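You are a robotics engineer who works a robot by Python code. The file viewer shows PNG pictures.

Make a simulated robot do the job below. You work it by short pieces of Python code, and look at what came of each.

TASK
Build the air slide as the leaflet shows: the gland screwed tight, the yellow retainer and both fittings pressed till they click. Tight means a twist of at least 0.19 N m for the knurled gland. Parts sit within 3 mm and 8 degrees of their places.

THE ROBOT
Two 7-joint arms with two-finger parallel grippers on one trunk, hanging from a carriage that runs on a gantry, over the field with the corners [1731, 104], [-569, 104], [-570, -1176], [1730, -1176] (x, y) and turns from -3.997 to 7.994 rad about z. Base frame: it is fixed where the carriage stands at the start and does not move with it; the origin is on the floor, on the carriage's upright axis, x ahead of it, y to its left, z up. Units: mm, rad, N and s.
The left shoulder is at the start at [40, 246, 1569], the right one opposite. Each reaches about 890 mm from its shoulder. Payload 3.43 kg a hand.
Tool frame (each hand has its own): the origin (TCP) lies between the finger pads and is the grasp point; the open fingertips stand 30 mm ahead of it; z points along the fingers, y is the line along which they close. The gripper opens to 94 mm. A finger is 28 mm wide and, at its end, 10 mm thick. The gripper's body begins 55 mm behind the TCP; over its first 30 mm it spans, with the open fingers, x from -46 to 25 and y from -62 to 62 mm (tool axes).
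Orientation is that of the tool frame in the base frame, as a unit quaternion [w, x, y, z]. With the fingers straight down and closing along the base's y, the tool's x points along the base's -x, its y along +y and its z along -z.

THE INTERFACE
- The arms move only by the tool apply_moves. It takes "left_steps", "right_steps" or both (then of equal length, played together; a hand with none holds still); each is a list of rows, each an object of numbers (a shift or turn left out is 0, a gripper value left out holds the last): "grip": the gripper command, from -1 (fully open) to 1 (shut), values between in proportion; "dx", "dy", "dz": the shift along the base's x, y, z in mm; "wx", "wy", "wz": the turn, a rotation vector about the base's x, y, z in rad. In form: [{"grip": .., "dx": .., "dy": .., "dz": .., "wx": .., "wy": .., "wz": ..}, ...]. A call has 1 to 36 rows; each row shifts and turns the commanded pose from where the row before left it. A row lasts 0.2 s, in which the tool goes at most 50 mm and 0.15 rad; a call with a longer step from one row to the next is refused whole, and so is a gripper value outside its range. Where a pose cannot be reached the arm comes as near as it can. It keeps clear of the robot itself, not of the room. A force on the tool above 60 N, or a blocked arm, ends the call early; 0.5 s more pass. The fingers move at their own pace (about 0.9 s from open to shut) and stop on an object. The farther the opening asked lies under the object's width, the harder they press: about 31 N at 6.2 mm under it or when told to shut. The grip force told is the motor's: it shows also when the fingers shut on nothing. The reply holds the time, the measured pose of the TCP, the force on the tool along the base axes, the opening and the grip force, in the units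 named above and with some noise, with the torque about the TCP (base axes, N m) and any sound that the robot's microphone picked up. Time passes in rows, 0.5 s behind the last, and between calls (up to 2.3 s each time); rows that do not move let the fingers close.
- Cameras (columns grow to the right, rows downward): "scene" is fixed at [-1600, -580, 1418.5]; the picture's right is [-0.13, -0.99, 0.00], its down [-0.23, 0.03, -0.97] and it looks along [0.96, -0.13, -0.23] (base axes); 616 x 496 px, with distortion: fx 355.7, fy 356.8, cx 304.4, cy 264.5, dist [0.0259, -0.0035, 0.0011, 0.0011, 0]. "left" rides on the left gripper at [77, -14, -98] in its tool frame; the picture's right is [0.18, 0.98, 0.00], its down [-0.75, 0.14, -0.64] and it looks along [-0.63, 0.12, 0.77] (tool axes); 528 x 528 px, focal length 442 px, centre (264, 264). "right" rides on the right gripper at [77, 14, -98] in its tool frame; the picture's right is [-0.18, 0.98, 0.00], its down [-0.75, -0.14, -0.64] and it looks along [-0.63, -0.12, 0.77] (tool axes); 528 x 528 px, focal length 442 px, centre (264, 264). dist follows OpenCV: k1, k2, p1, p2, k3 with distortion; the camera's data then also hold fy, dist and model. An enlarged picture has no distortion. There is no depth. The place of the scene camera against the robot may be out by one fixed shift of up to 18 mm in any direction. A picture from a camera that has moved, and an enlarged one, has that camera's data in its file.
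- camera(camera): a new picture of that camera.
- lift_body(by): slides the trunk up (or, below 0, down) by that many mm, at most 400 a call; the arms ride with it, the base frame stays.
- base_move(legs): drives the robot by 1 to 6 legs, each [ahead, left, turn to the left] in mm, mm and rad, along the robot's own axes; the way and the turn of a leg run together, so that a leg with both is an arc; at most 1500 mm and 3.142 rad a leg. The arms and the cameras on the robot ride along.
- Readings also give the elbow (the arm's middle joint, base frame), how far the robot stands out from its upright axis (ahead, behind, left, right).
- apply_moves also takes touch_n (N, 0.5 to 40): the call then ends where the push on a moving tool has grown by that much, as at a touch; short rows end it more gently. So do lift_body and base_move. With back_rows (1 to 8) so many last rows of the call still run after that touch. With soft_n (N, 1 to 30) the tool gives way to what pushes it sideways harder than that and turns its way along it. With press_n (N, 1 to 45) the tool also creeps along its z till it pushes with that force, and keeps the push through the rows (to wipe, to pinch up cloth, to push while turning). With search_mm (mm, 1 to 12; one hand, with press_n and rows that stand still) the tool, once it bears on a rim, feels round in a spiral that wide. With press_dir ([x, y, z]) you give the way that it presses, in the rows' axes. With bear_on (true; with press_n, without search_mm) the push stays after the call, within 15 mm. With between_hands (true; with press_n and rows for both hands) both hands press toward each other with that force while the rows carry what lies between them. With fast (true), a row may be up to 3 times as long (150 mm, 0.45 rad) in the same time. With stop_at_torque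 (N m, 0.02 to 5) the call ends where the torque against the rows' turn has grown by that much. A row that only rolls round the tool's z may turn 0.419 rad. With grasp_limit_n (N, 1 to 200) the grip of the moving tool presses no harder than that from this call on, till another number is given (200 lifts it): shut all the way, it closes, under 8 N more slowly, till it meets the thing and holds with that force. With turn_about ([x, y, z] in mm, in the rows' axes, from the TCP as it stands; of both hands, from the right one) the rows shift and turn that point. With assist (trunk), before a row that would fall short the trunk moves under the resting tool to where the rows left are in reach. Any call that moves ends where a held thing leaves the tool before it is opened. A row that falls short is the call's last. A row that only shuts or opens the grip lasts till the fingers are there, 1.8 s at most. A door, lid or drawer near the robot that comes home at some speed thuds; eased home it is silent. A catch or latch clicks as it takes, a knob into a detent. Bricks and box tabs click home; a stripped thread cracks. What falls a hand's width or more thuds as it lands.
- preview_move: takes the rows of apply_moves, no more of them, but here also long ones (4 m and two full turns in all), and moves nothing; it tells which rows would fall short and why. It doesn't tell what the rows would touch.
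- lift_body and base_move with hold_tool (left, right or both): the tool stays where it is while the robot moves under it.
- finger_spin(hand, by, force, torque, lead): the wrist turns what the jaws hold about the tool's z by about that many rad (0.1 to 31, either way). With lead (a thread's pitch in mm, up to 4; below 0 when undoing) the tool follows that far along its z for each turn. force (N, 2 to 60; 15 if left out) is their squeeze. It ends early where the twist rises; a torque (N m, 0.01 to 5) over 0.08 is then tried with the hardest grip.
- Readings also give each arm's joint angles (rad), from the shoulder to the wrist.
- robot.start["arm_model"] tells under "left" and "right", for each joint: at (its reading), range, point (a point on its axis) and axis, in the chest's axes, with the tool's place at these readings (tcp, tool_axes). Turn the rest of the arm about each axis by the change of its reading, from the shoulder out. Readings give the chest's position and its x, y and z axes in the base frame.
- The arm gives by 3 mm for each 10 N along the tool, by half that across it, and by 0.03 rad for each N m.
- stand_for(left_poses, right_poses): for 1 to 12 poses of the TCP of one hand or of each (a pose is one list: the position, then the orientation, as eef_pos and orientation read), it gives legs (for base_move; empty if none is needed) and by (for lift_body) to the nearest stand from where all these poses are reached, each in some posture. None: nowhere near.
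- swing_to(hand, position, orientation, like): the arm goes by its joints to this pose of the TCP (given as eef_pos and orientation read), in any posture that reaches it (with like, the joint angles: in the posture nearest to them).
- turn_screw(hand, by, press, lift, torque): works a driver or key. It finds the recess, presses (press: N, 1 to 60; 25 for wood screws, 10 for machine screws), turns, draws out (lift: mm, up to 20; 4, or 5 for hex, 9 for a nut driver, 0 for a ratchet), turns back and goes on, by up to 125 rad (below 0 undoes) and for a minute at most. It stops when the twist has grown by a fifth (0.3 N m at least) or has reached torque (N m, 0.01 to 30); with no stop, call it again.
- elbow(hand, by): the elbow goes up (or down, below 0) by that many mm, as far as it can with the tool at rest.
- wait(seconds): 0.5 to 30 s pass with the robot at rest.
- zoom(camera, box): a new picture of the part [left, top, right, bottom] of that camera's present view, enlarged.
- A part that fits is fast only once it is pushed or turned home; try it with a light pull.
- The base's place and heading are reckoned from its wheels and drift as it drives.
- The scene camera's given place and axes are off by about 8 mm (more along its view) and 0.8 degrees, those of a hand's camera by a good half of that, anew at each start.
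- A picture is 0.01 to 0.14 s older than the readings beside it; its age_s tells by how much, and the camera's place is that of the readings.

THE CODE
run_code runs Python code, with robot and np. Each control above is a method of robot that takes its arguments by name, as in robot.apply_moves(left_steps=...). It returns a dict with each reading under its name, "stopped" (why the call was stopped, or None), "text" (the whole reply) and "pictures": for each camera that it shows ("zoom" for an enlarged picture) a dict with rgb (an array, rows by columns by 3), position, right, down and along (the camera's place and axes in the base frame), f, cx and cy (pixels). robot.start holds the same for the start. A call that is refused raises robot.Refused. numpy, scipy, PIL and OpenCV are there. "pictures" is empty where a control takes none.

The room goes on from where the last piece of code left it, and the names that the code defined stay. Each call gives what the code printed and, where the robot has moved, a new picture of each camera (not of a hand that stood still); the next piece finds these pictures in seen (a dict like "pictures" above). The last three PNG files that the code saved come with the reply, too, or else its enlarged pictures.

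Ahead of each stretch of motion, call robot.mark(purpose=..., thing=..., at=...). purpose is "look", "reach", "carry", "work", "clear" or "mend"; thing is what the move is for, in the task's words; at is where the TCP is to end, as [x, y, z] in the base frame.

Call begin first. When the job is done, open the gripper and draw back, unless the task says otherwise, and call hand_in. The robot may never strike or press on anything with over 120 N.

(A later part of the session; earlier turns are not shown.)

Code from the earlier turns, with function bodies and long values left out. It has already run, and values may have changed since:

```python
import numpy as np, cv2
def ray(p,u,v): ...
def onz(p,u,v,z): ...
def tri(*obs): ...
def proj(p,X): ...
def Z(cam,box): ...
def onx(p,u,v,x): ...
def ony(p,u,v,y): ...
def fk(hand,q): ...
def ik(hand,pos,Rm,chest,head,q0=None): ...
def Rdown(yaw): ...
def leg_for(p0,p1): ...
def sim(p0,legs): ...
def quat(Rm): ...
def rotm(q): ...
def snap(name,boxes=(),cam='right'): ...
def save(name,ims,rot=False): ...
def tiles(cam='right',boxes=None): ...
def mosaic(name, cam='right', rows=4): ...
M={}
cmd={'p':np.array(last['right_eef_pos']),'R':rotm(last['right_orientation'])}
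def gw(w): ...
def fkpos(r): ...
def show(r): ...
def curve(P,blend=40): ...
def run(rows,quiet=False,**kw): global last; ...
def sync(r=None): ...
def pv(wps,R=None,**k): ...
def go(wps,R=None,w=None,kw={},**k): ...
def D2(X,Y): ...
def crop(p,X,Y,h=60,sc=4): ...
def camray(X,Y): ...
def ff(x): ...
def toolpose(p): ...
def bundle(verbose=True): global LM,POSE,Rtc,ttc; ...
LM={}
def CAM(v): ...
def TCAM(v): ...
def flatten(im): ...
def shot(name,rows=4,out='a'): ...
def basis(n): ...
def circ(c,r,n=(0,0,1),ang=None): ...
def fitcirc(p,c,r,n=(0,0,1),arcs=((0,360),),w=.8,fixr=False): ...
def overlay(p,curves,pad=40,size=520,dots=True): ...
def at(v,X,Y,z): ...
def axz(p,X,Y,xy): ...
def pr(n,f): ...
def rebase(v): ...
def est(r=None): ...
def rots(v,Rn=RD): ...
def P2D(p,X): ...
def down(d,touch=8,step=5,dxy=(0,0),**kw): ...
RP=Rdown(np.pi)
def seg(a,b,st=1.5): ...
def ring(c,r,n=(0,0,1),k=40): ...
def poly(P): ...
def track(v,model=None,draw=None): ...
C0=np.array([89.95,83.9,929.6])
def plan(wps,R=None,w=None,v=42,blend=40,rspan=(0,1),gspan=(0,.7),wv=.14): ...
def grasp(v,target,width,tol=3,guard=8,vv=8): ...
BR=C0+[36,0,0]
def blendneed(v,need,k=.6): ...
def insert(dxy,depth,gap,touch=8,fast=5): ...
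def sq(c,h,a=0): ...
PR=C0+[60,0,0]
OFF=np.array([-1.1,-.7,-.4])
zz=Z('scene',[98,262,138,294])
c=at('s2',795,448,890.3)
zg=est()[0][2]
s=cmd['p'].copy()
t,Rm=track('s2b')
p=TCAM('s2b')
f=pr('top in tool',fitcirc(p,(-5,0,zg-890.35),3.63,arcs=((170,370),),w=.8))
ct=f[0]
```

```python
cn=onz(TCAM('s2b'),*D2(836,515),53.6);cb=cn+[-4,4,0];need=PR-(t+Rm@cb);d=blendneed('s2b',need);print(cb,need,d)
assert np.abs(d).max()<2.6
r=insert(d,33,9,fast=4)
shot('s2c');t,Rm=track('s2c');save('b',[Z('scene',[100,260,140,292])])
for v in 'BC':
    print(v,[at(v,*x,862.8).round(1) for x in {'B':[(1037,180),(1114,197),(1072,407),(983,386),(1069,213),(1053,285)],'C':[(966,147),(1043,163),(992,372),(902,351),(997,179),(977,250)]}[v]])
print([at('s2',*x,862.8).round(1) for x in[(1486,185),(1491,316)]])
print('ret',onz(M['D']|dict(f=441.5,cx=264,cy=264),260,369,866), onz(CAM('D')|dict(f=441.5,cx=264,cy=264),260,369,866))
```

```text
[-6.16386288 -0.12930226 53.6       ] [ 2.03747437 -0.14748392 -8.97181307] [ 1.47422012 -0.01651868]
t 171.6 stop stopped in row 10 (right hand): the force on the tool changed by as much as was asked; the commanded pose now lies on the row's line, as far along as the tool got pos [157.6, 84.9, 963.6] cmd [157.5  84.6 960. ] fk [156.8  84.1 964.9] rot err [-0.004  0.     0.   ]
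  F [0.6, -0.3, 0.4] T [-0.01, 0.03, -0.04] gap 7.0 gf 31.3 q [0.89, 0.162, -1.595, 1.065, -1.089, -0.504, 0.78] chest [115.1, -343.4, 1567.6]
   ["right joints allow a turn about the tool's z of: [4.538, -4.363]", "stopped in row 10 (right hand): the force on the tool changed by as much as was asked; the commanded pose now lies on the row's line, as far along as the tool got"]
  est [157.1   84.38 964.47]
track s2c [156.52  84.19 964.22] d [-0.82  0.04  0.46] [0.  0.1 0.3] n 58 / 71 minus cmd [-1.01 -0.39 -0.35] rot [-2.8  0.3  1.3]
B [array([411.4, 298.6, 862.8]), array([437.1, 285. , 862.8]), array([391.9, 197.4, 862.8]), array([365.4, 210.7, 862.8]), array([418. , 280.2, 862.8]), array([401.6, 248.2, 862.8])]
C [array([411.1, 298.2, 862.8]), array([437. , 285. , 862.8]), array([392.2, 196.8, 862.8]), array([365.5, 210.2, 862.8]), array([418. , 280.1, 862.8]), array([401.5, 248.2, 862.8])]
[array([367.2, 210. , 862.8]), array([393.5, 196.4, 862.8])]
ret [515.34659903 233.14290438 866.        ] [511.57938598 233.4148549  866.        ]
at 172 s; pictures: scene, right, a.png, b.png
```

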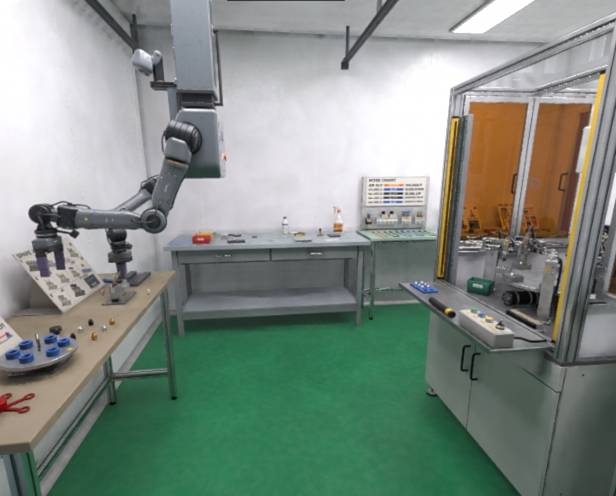

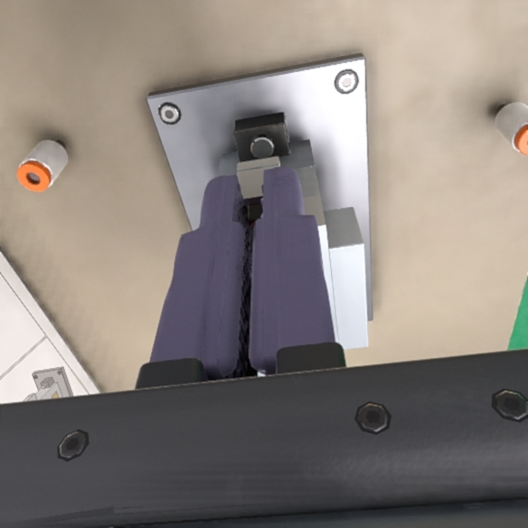

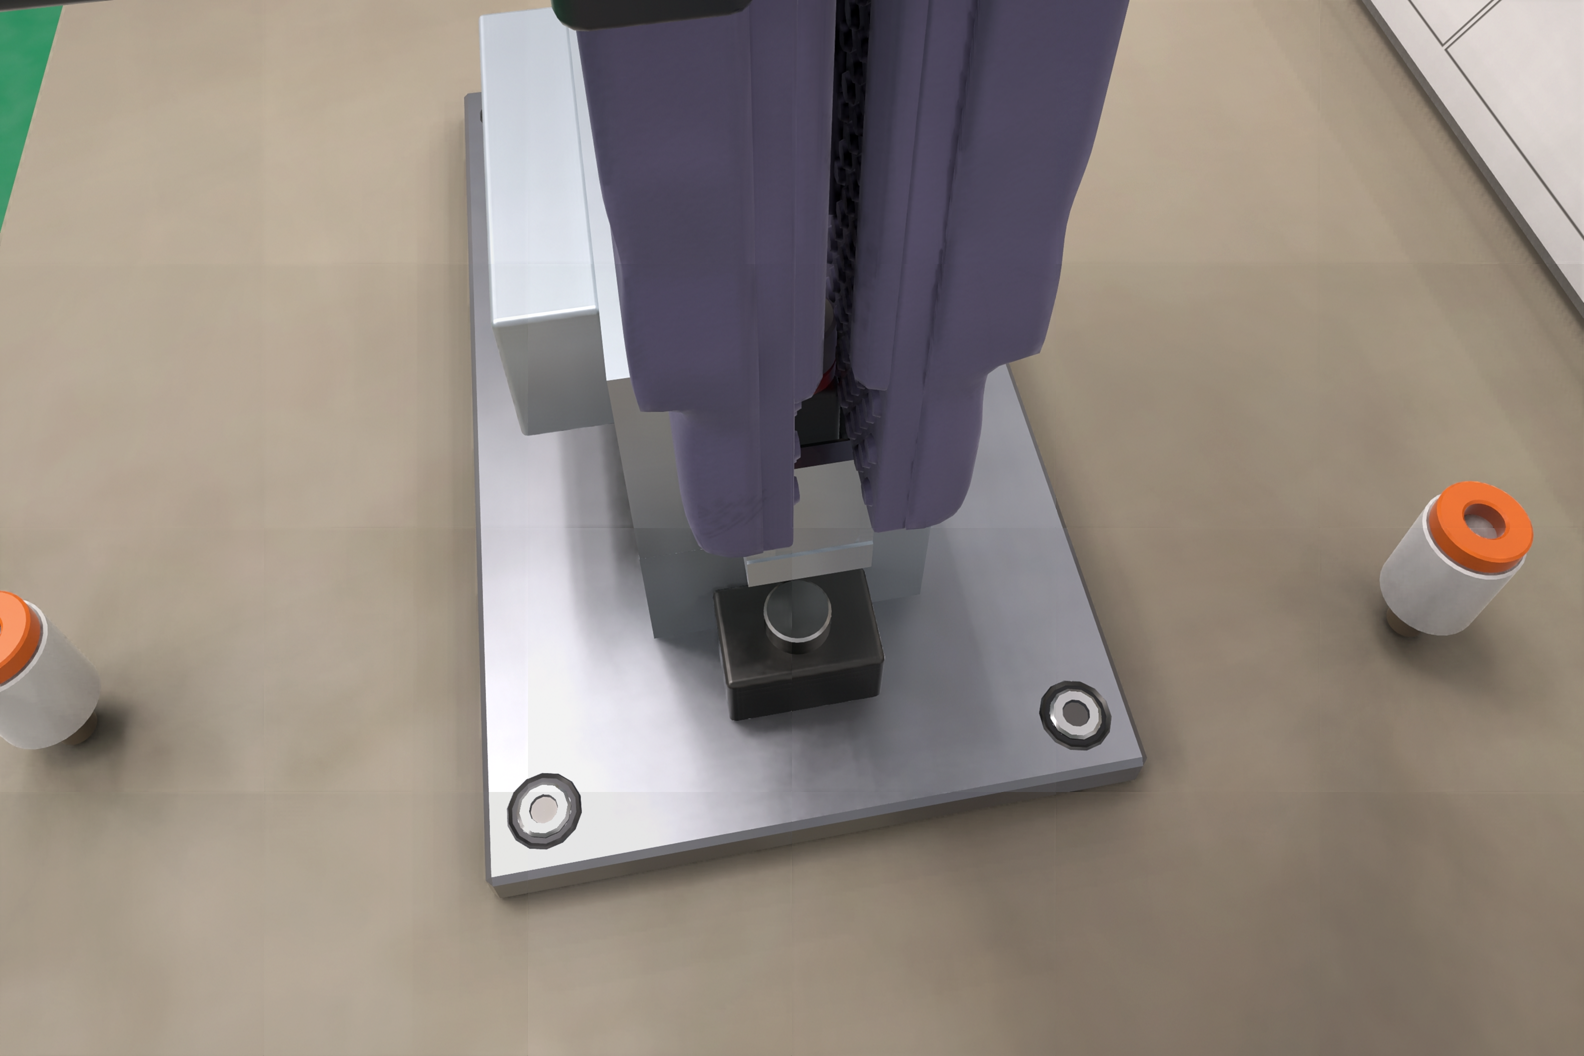

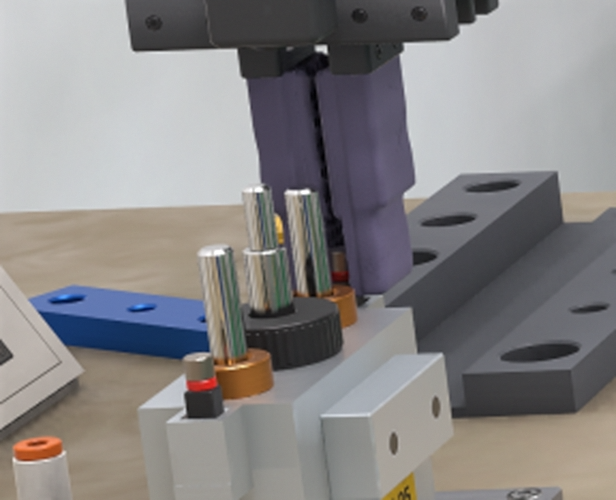

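```python
OFF=np.array([-1.1,-.5,-.4])
robot.mark(purpose='clear',thing='second sensor',at=[156,84,1000])
run([{'grip':gw(24)}],quiet=True)
robot.mark(purpose='reach',thing='blue yoke',at=[402,248,883])
ya=np.arctan2(32,16.4);RY=Rdown(np.pi+ya)
s=cmd['p'].copy()
r=go([s+[4,0,48],np.array([402.3,248,1025])-OFF],RY,w=46,blend=[28],v=42,rspan=(.2,1),gspan=(.2,1))
zz=Z('scene',[98,262,138,294])
z0=r['chest position'][2]
r=robot.lift_body(by=-110);last=r;cmd['p'][2]-=110;show(r)
shot('y1');t,Rm=toolpose(M['y1']);print(t,t-cmd['p']);rots('y1',RY);save('b',[zz,Z('scene',[70,225,160,297])])
```

```text
13 rows
t 175.5 stop None pos [402.7, 247.5, 1024.6] cmd [ 403.4  248.5 1025.4] fk [ 402.8  247.1 1025.8] rot err [ 0.0027 -0.0007 -0.0016]
  F [0.2, -0.2, -0.3] T [0.03, -0.03, 0.01] gap 46.2 gf 0.0 q [1.183, 0.309, -1.862, 0.59, -1.031, 0.112, -0.733] chest [115.1, -343.4, 1567.7]
   ["right joints allow a turn about the tool's z of: [6.283, -2.793]"]
t 177.4 stop None pos [403.1, 248.0, 915.2] cmd [403.4 248.5 915.4] fk [401.7 248.1 914.4] rot err [ 0.0027 -0.0007 -0.0033]
  F [0.4, 1.1, 0.3] T [0.02, 0.0, -0.03] gap 46.2 gf 0.1 q [1.194, 0.307, -1.906, 0.602, -1.014, 0.14, -0.702] chest [114.4, -342.3, 1456.8]
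[402.76580319 247.87524004 914.87923412] [-0.63419681 -0.62475996 -0.52076588]
y1 [ 2.9 -2.2 -3.4] [ 2.7 -0.7 -3.3] [ 1.8  0.4 -1.5] [-0.001, 0.854, 0.52, 0.001]
at 177 s; pictures: scene, right, left, a.png, b.png
```

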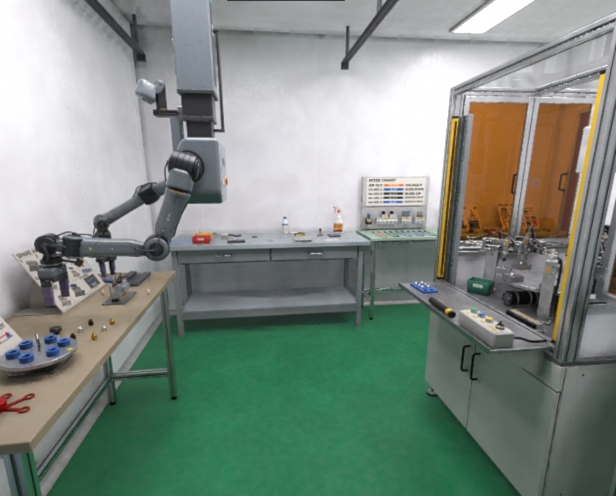

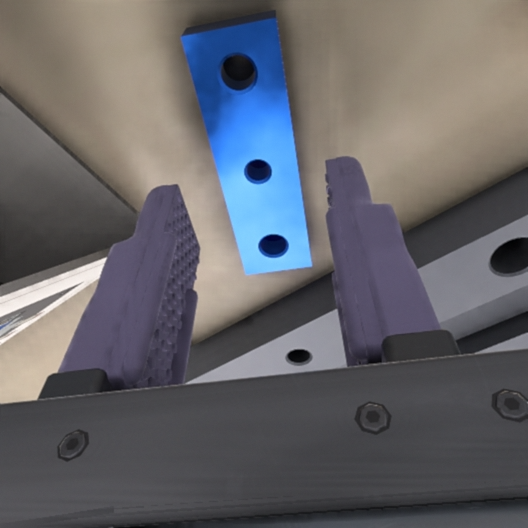

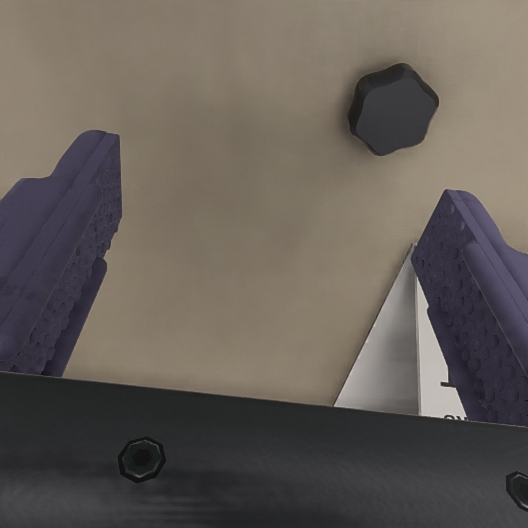

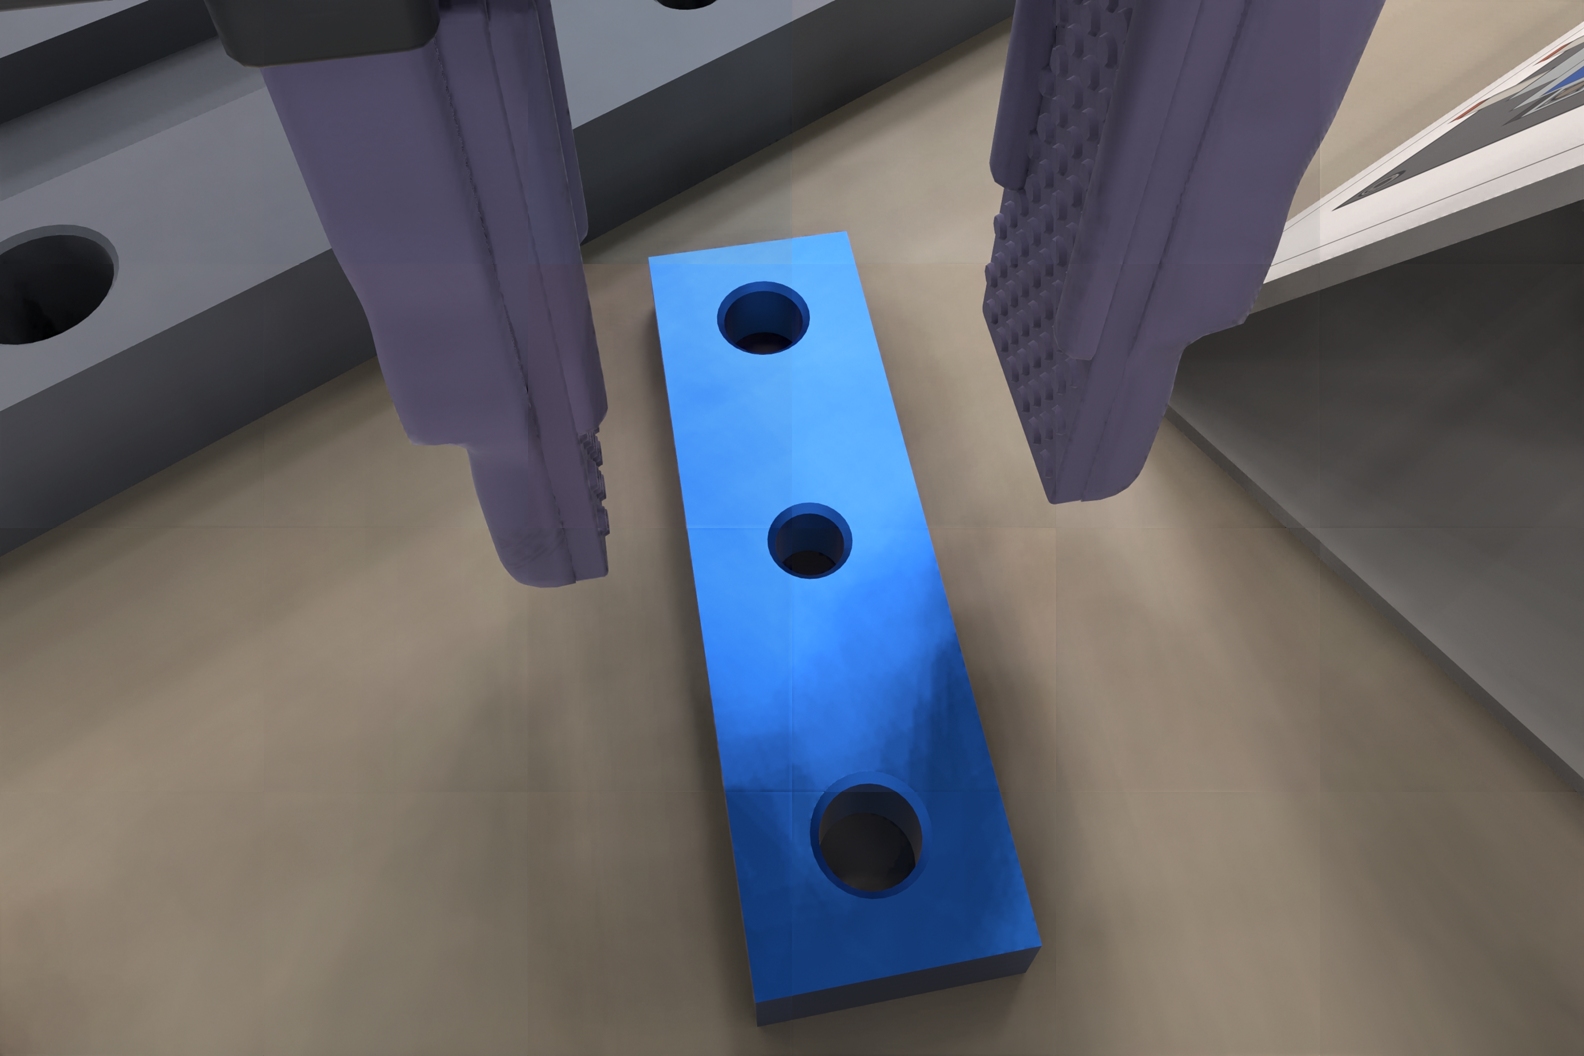

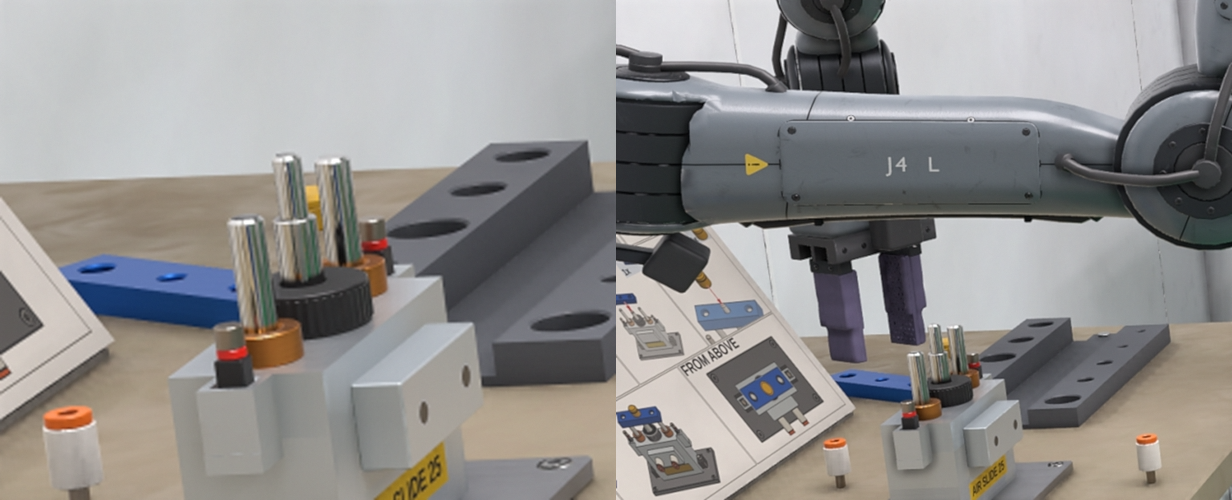

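```python
p=CAM('y1');H=[pr('h',fitcirc(p,at('y1',*px,862.5),r_,w=.5)) for px,r_ in(((763,317),6.7),((810,540),5.6),((871,834),6.7))]
v=H[2][0]-H[0][0];a=np.arctan2(v[1],v[0]);print(np.linalg.norm(v),a,ya)
print([at('y1',*x,862.5).round(2) for x in[(648,257),(847,231),(1042,945),(756,1002)]])
assert abs(a-ya)<.02
r=grasp('y1',(*H[1][0][:2],883.5),30);zg=est()[0][2]
robot.mark(purpose='carry',thing='blue yoke',at=[90,83.9,997])
s=cmd['p'].copy()
r=go([s+[0,0,60],(215,115,1036),C0+[0,0,98]-OFF],RP,blend=[38,60],v=42,rspan=(.15,.85))
shot('y2');t,Rm=track('y2');save('b',[Z('scene',[95,250,145,290])])
```

```text
h [386.96 217.38 862.5 ] 6.59 0.0
h [403.41 249.17 862.5 ] 5.31 0.0
h [419.85 280.94 862.5 ] 6.62 0.001
71.56836911318946 1.093335063697395 1.0971987974012853
[array([393.78, 198.15, 862.5 ]), array([367.19, 211.99, 862.5 ]), array([412.96, 300.16, 862.5 ]), array([439.37, 286.48, 862.5 ])]
7 rows
t 179.5 stop None pos [402.4, 248.1, 882.9] cmd [404.  249.8 884. ] fk [402.8 248.2 882. ] rot err [ 0.0027 -0.0007 -0.0033]
  F [0.4, -0.4, 0.4] T [0.0, -0.01, -0.01] gap 46.2 gf 0.0 q [1.117, 0.141, -2.107, 0.302, -0.918, 0.367, -0.686] chest [114.4, -342.4, 1457.2]
   ["right joints allow a turn about the tool's z of: [3.665, -2.793]"]
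t 180.7 stop None pos [402.9, 248.0, 883.4] cmd [404.  249.8 884. ] fk [404.4 248.6 883. ] rot err [ 0.0027 -0.0007 -0.0016]
  F [-0.9, 0.1, -0.2] T [0.01, 0.01, -0.01] gap 29.8 gf 31.2 q [1.119, 0.147, -2.096, 0.307, -0.922, 0.358, -0.691] chest [114.4, -342.4, 1457.2]
   ['right_mean force: [-0.05, 0.02, 0.18]', "right joints allow a turn about the tool's z of: [3.665, -2.793]"]
15 rows
t 183.9 stop None pos [89.1, 84.6, 1027.1] cmd [  91.    84.4 1028. ] fk [  89.8   85.1 1026.2] rot err [-0.002 -0.002  0.   ]
  F [-0.1, -0.3, -0.2] T [0.02, 0.0, 0.0] gap 29.8 gf 31.4 q [1.393, 0.059, -1.862, 1.449, -1.251, -0.138, 1.389] chest [115.0, -342.4, 1455.2]
   ["right joints allow a turn about the tool's z of: [1.745, -4.712]"]
track y2 [  89.25   84.67 1026.54] d [-0.19 -0.2  -0.18] [-0.1  0.2 -0.2] n 64 / 80 minus cmd [-1.8   0.27 -1.46] rot [-2.8 -1.   0.3]
at 184 s; pictures: scene, right, a.png, b.png
```

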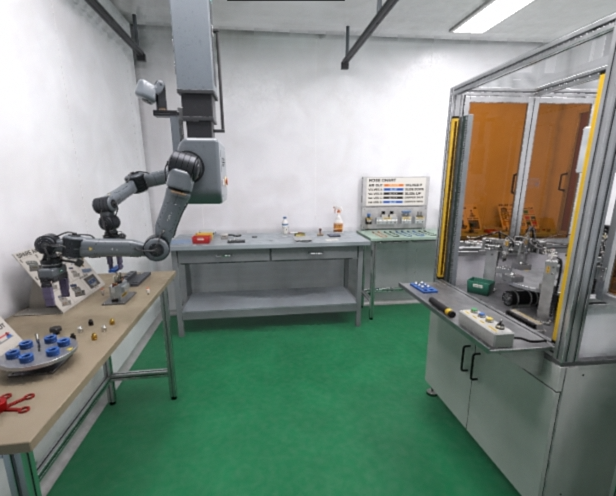

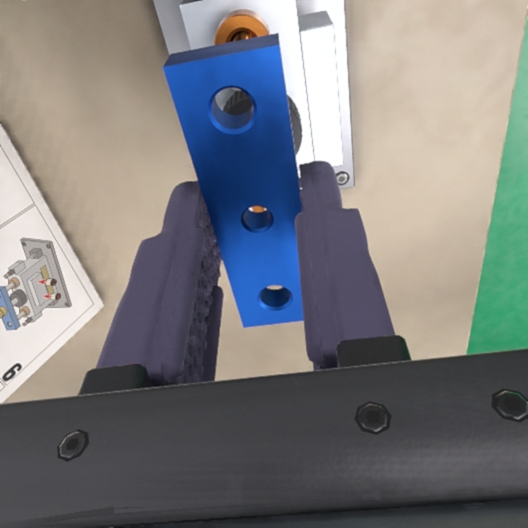

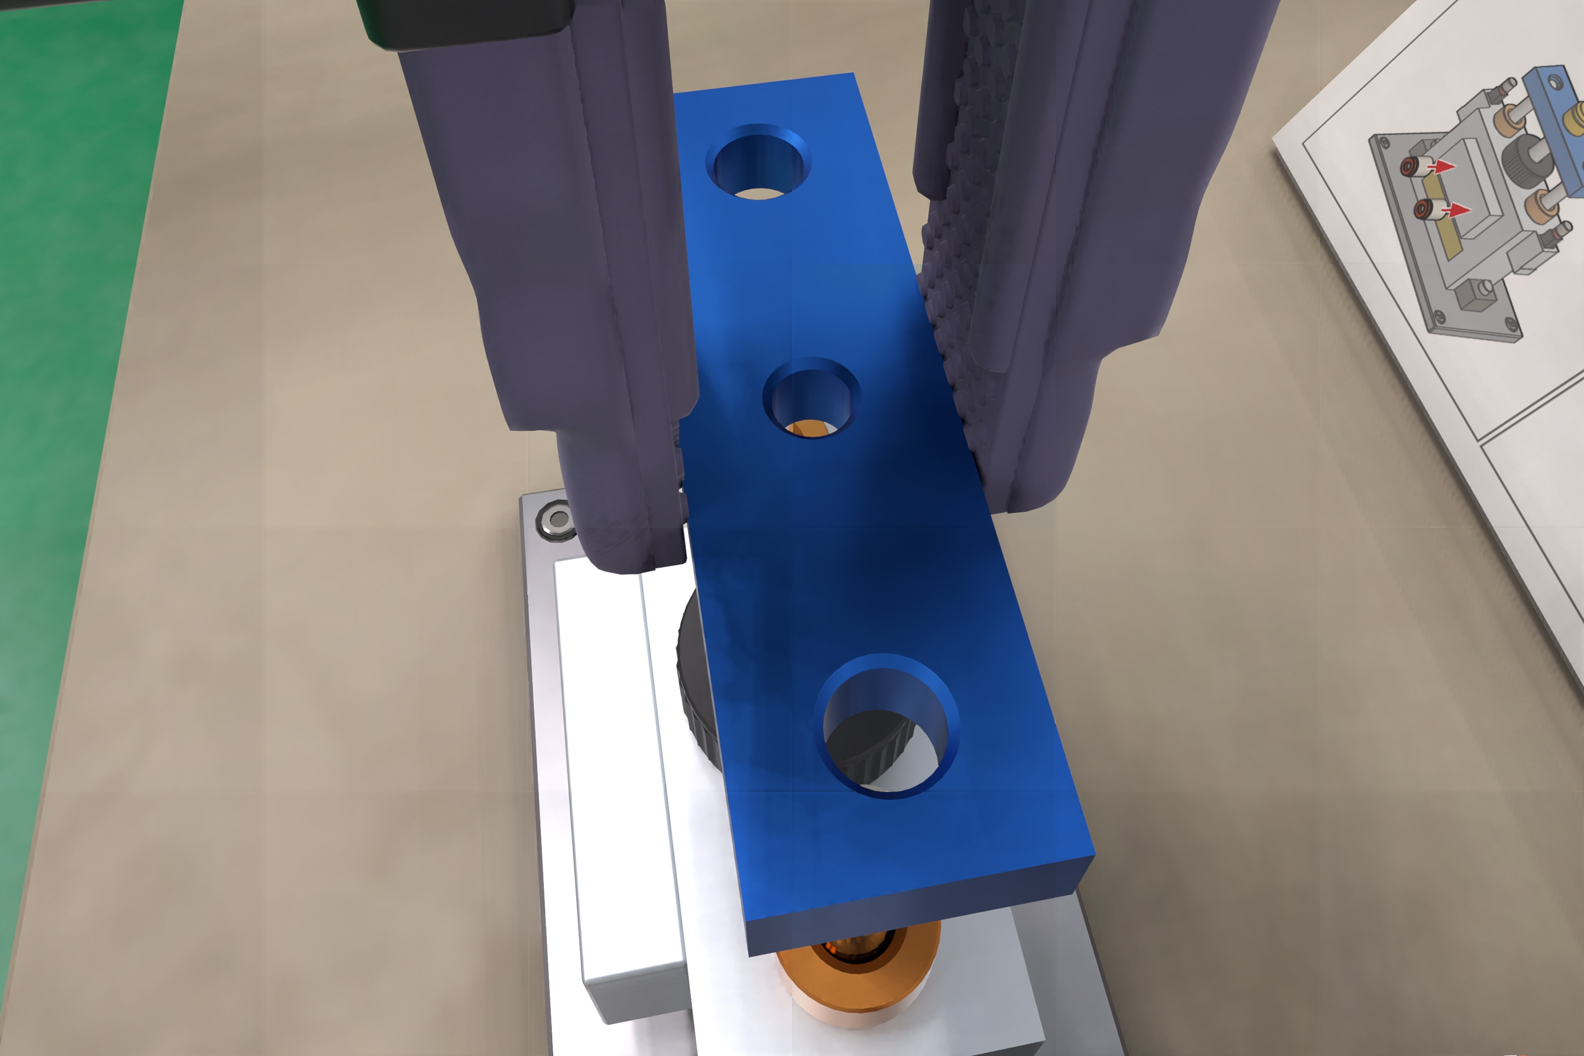

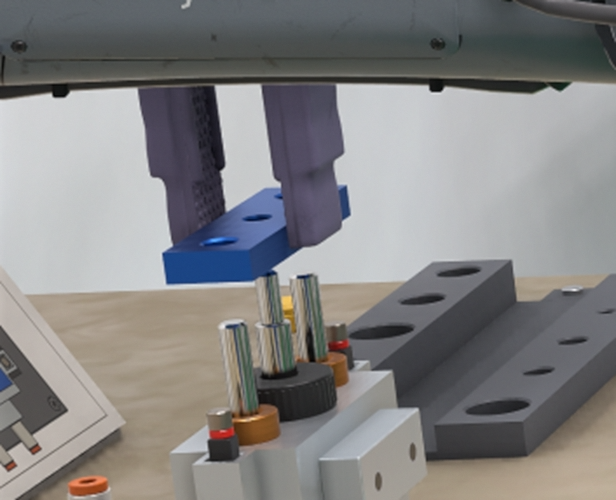

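```python
p=TCAM('y2');z=21.
for it in range(2):
    H=[fitcirc(p,onz(p,*D2(*px),z),r_,w=.4) for px,r_ in(((759,160),6.65),((812,396),5.35),((887,723),6.65))]
    L=np.linalg.norm(H[2][0]-H[0][0]);print(z,L,[(h[0].round(2),round(h[1],2)) for h in H]);z=ttc[2]+(z-ttc[2])*72/L
t,Rm=POSE['y2'];print([(t+Rm@(h[0]+[0,0,12])).round(2) for h in H])
X=tri((CAM('O'),*D2(820,123)),(CAM('Q'),*D2(804,98)),(CAM('P'),*D2(813,101)));print(X)
for v,px in(('s1c',(1063,941)),('Y2',(896,604)),('T',(915,446)),('V',(770,85))):
    pr(v,fitcirc(CAM(v),at(v,*px,X[0][2]),2.8,w=.3))
print(tri((CAM('s1c'),*D2(1063,941)),(CAM('T'),*D2(915,446)),(CAM('V'),*D2(770,85))))
for v,px in(('s1c',(898,456)),('s1b',(868,627))):
    pr(v+' rodL',fitcirc(CAM(v),at(v,*px,973.8),3.8,w=.3))
pr('bushR',fitcirc(CAM('y2'),BR+[0,0,10],10.55,arcs=((-70,70),),w=.5,fixr=True))
track('y2',draw='a')
```

```text
21.0 72.02341975527347 [(array([-34.8 ,   0.07,  21.  ]), 6.65), (array([ 1.03,  0.19, 21.  ]), 5.23), (array([37.23,  0.23, 21.  ]), 6.65)]
20.96181115697543 72.00107738643035 [(array([-34.76,   0.08,  20.96]), 6.65), (array([ 1.06,  0.2 , 20.96]), 5.23), (array([37.24,  0.24, 20.96]), 6.65)]
[array([ 54.53,  84.49, 993.54]), array([ 90.35,  84.38, 993.58]), array([126.53,  84.35, 993.61])]
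(array([ 90.19133964,  83.9315213 , 984.62326919]), [0.06, 0.06, 0.1])
s1c [ 90.4   83.9  984.62] 2.8 0.015
Y2 [ 90.33  83.95 984.62] 2.79 0.0
T [ 90.21  83.94 984.62] 2.79 0.001
V [ 90.18  83.94 984.62] 2.79 0.016
(array([ 90.42622033,  83.92871875, 984.75614397]), [0.05, 0.04, 0.05])
s1c rodL [ 54.07  84.3  973.8 ] 3.81 0.001
s1b rodL [ 54.24  84.32 973.8 ] 3.81 0.0
bushR [126.55  84.09 939.6 ] 10.55 0.059
track y2 [  89.25   84.67 1026.54] d [-0.19 -0.2  -0.18] [-0.1  0.2 -0.2] n 64 / 80 minus cmd [-1.8   0.27 -1.46] rot [-2.8 -1.   0.3]
at 184 s; pictures: a.png
```

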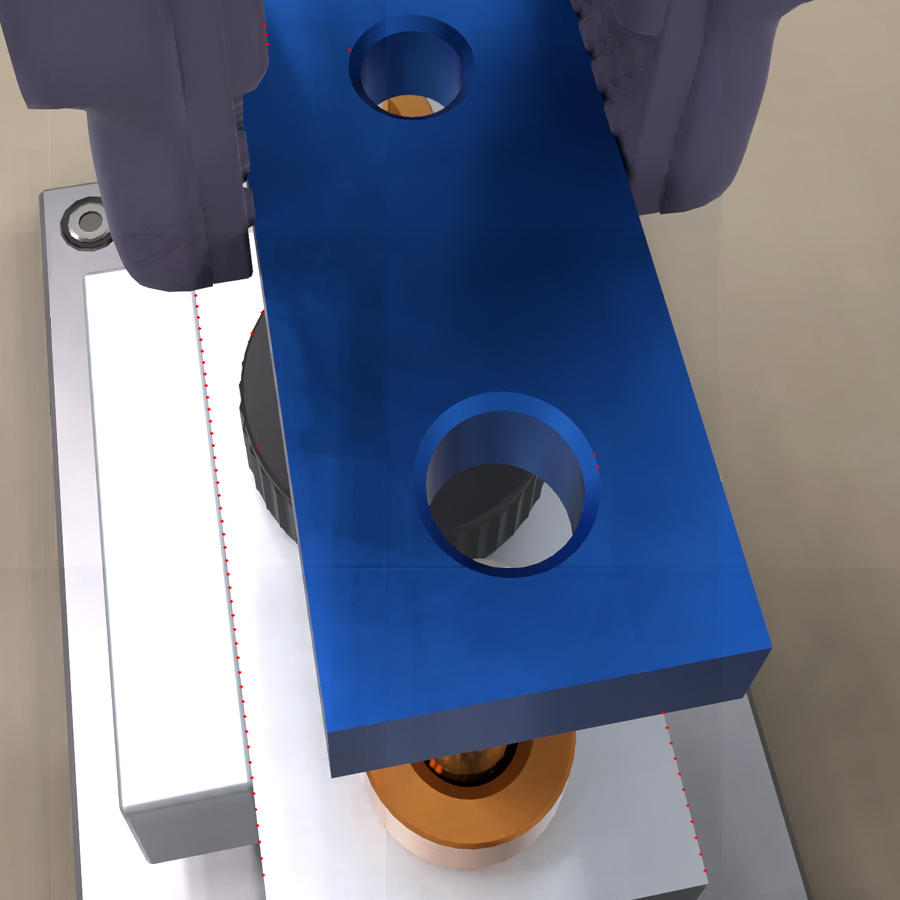

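```python
a=at('y2',1045,1041,929.6);b=at('y2',559,519,858.3);b0=at('S',549,594,858.3);print(a,b,b0)
ex=((a[0]-141.95)+(b[0]-13.9)+0.7)/3;print(ex)
POSE['y2']=(POSE['y2'][0]-[ex,0,0],POSE['y2'][1]);t,Rm=POSE['y2']
need=np.array([90.05,84.0,0])-(t+Rm@[1.2,.18,33]);d=blendneed('y2',need);print(need,d);assert np.abs(d).max()<2
rows=[dict(dx=float(d[0]),dy=float(d[1]),dz=-2)]+[dict(dz=-z) for z in(4,2.5,2.5,3,3,2.5,2.5,3,3,3,2)]
r=run(rows,touch_n=8)
if r['stopped']: cmd['p'][2]=est()[0][2]-OFF[2]-.3
shot('y3');t,Rm=track('y3');save('b',[Z('scene',[98,258,138,290])])
```

```text
[142.47642081 105.84986248 929.6       ] [ 14.3100127  42.8608481 858.3      ] [ 13.7247134   42.98287094 858.3       ]
0.5454778362694942
[ 1.08497453e-01 -3.99025942e-01 -9.93538919e+02] [-0.63586521  0.06337625]
t 187.0 stop stopped in row 12 (right hand): the force on the tool changed by as much as was asked; the commanded pose now lies on the row's line, as far along as the tool got pos [88.7, 84.4, 997.0] cmd [ 90.4  84.5 995. ] fk [ 90.   84.9 997.3] rot err [-0.004  0.     0.   ]
  F [1.0, 0.1, 0.1] T [0.01, 0.01, 0.02] gap 29.8 gf 30.8 q [1.344, 0.042, -1.892, 1.388, -1.208, -0.162, 1.349] chest [115.0, -342.3, 1455.2]
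   ["right joints allow a turn about the tool's z of: [1.745, -4.712]", "stopped in row 12 (right hand): the force on the tool changed by as much as was asked; the commanded pose now lies on the row's line, as far along as the tool got"]
track y3 [ 88.41  84.21 997.72] d [-0.87 -0.17  0.41] [-0.   0.2  0.2] n 57 / 66 minus cmd [-2.   -0.25  0.42] rot [-2.6 -0.6  0.9]
at 187 s; pictures: scene, right, a.png, b.png
```

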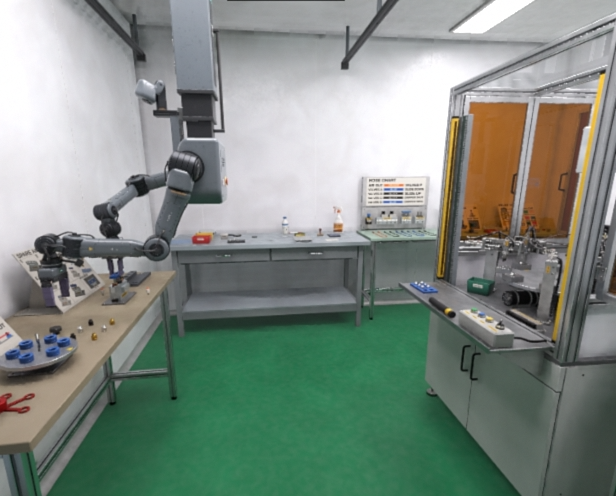

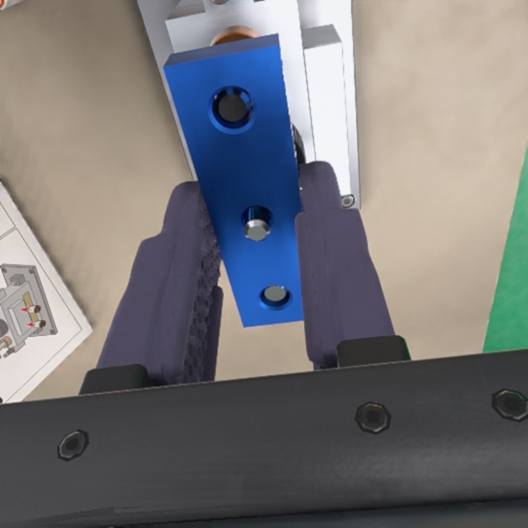

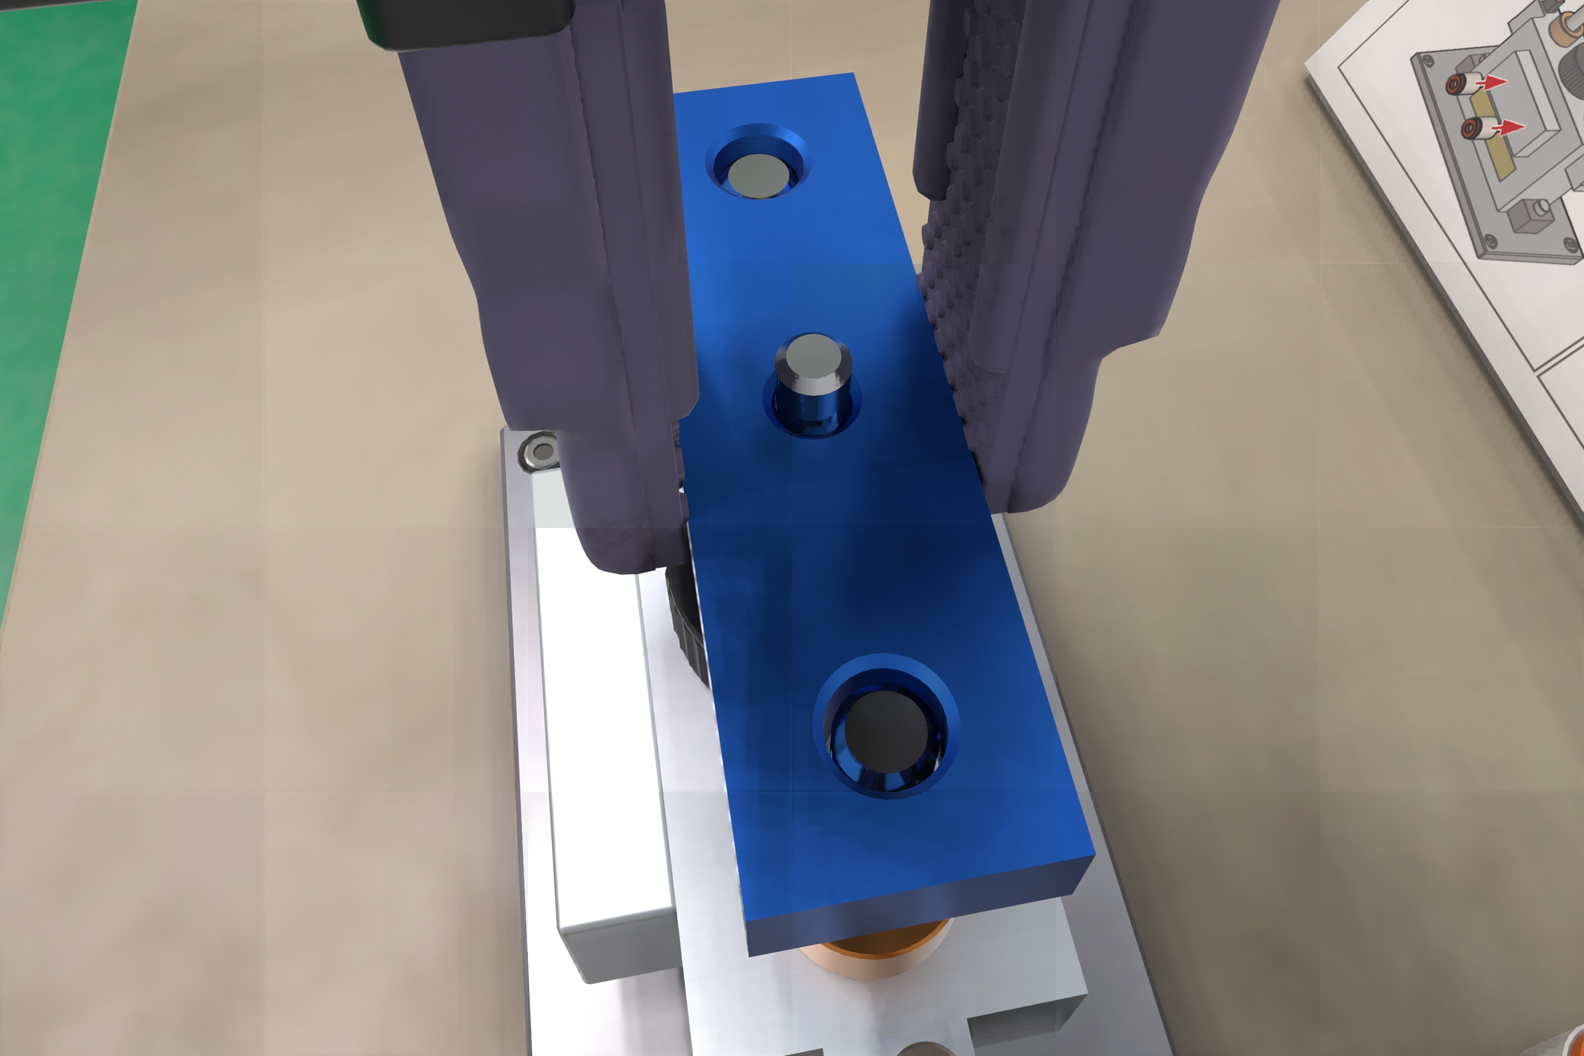

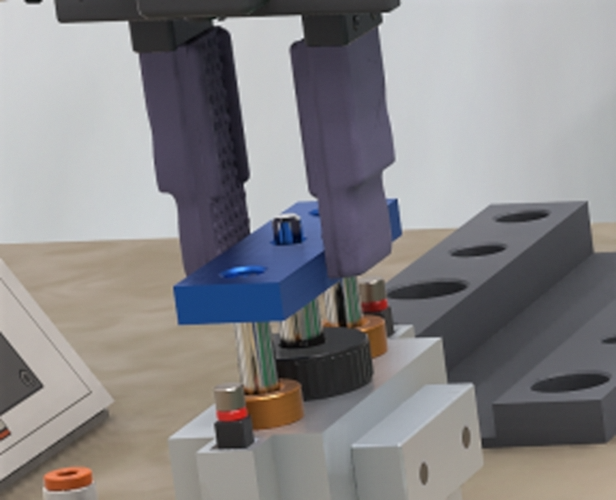

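```python
OFF=np.array([-1.6,-.4,-.4]);cmd['p'][2]=997.7
s=cmd['p'].copy()
W=[s+[0,0,42],(490,228,985),np.array([512.5,233.5,915])-OFF]
pv(W+[np.array([512.5,233.5,883])-OFF],RP,blend=[18,60,5],v=46)
robot.mark(purpose='clear',thing='blue yoke',at=[89,84,1030])
run([{'grip':gw(44)}],quiet=True)
robot.mark(purpose='reach',thing='yellow retainer',at=[512.5,233.5,884])
r=go(W,RP,blend=[18,60],v=46)
shot('r1');t,Rm=toolpose(M['r1']);print(t,t-cmd['p']);rots('r1',RP);save('b',[Z('scene',[98,258,138,290])])
```

```text
16 every row is in reach
15 rows
t 190.8 stop None pos [512.6, 233.1, 915.8] cmd [514.1 233.9 915.4] fk [513.5 233.6 915.3] rot err [-0.006  0.     0.   ]
  F [0.2, -0.2, 0.0] T [0.01, 0.03, 0.01] gap 43.7 gf 0.1 q [1.243, 0.464, -2.112, 0.641, -0.894, 0.325, 0.37] chest [115.0, -342.4, 1454.9]
   ["right joints allow a turn about the tool's z of: [3.316, -3.665]"]
[512.51955729 233.18104116 915.86056205] [-1.58044271 -0.71895884  0.46056205]
r1 [-5.8 -0.6  2.8] [-6.  0.  0.] [-3.7  0.5  1.1] [0.003, 1.0, 0.0, 0.0]
at 191 s; pictures: scene, right, a.png, b.png
```

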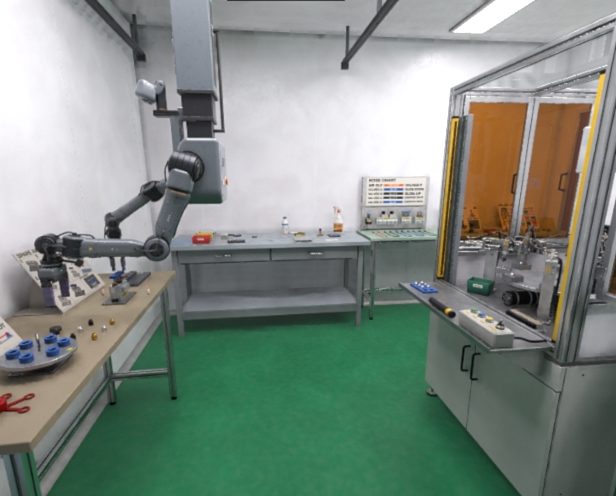

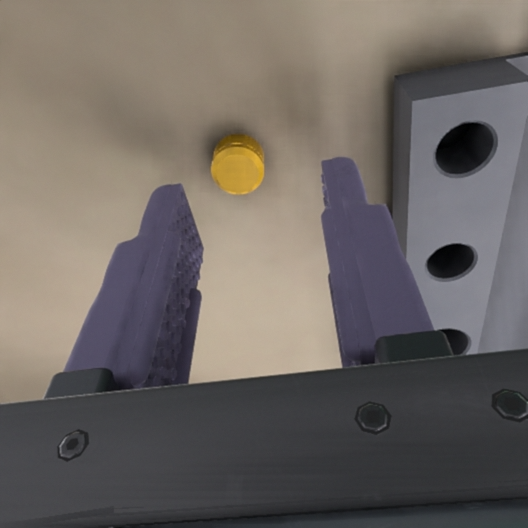

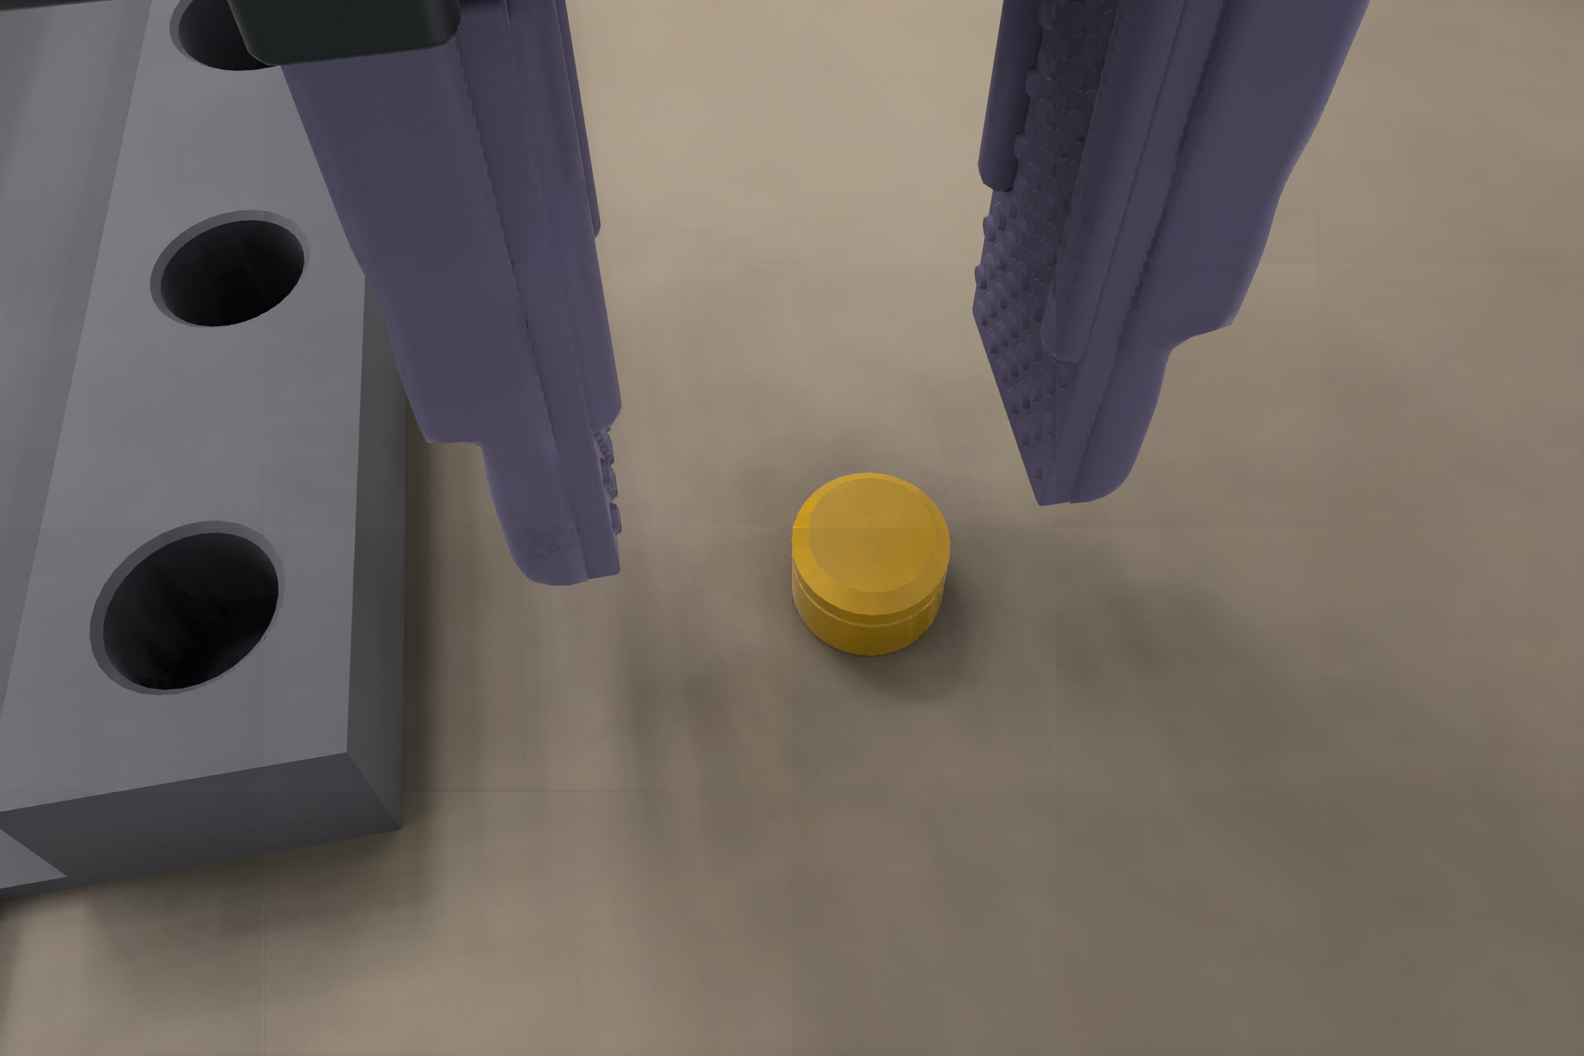

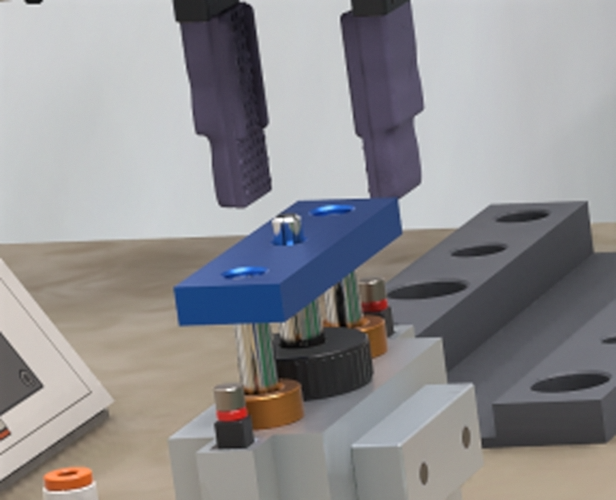

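```python
p=CAM('r1');f=pr('rim',fitcirc(p,at('r1',871,543,864.5),11,w=.5))
fb=pr('bottom',fitcirc(p,(*f[0][:2],850.5),f[1],arcs=((-60,60),),w=.8,fixr=True))
save('c',[overlay(p,[circ(*f[:2]),circ(*fb[:2]),circ(f[0]+[0,0,2],9)])])
assert np.linalg.norm(f[0][:2]-fb[0][:2])<1.5
r=grasp('r1',(fb[0][0]+.3,fb[0][1]+.3,883),2*f[1]);zg=est()[0][2];rr_=f[1]
robot.mark(purpose='carry',thing='yellow retainer',at=[90,83.9,1009])
s=cmd['p'].copy()
r=go([s+[0,0,65],(200,110,1036),C0+[0,0,96]-OFF],RP,blend=[40,60],v=46)
shot('r2');t,Rm=track('r2');save('b',[Z('scene',[98,255,138,287])])
```

```text
rim [515.95 240.1  864.5 ] 10.88 0.13
bottom [515.53 239.65 850.5 ] 10.88 0.166
8 rows
t 193.1 stop None pos [514.8, 240.1, 880.9] cmd [517.4 240.7 882.5] fk [516.1 240.2 881.1] rot err [-0.004  0.     0.   ]
  F [-0.1, 0.0, 0.2] T [0.0, 0.01, 0.03] gap 43.7 gf 0.1 q [1.11, 0.267, -2.358, 0.265, -0.744, 0.62, 0.463] chest [114.8, -342.4, 1454.9]
   ["right joints allow a turn about the tool's z of: [2.443, -3.665]"]
t 194.0 stop None pos [517.0, 240.4, 882.2] cmd [517.4 240.7 882.5] fk [518.  240.9 881.6] rot err [-0.004  0.     0.   ]
  F [0.0, -0.4, 0.3] T [-0.01, 0.0, 0.01] gap 19.3 gf 31.1 q [1.11, 0.269, -2.36, 0.264, -0.74, 0.621, 0.463] chest [114.9, -342.3, 1454.9]
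   ['right_mean force: [0.05, -0.07, 0.31]', "right joints allow a turn about the tool's z of: [2.443, -3.665]"]
15 rows
t 197.3 stop None pos [90.9, 84.6, 1028.3] cmd [  91.6   84.3 1026. ] fk [  90.8   84.2 1026.4] rot err [-0.  0.  0.]
  F [0.5, -0.2, -0.5] T [0.01, 0.02, -0.02] gap 19.3 gf 31.5 q [1.395, 0.061, -1.862, 1.457, -1.253, -0.141, 1.395] chest [115.4, -342.4, 1454.4]
   ["right joints allow a turn about the tool's z of: [1.571, -4.887]"]
track r2 [  91.11   84.14 1026.92] d [ 0.03 -0.09 -0.3 ] [-0.1  0.  -0. ] n 54 / 61 minus cmd [-0.44 -0.16  0.92] rot [-0.3 -1.4  0.1]
at 197 s; pictures: scene, right, c.png, a.png, b.png
```

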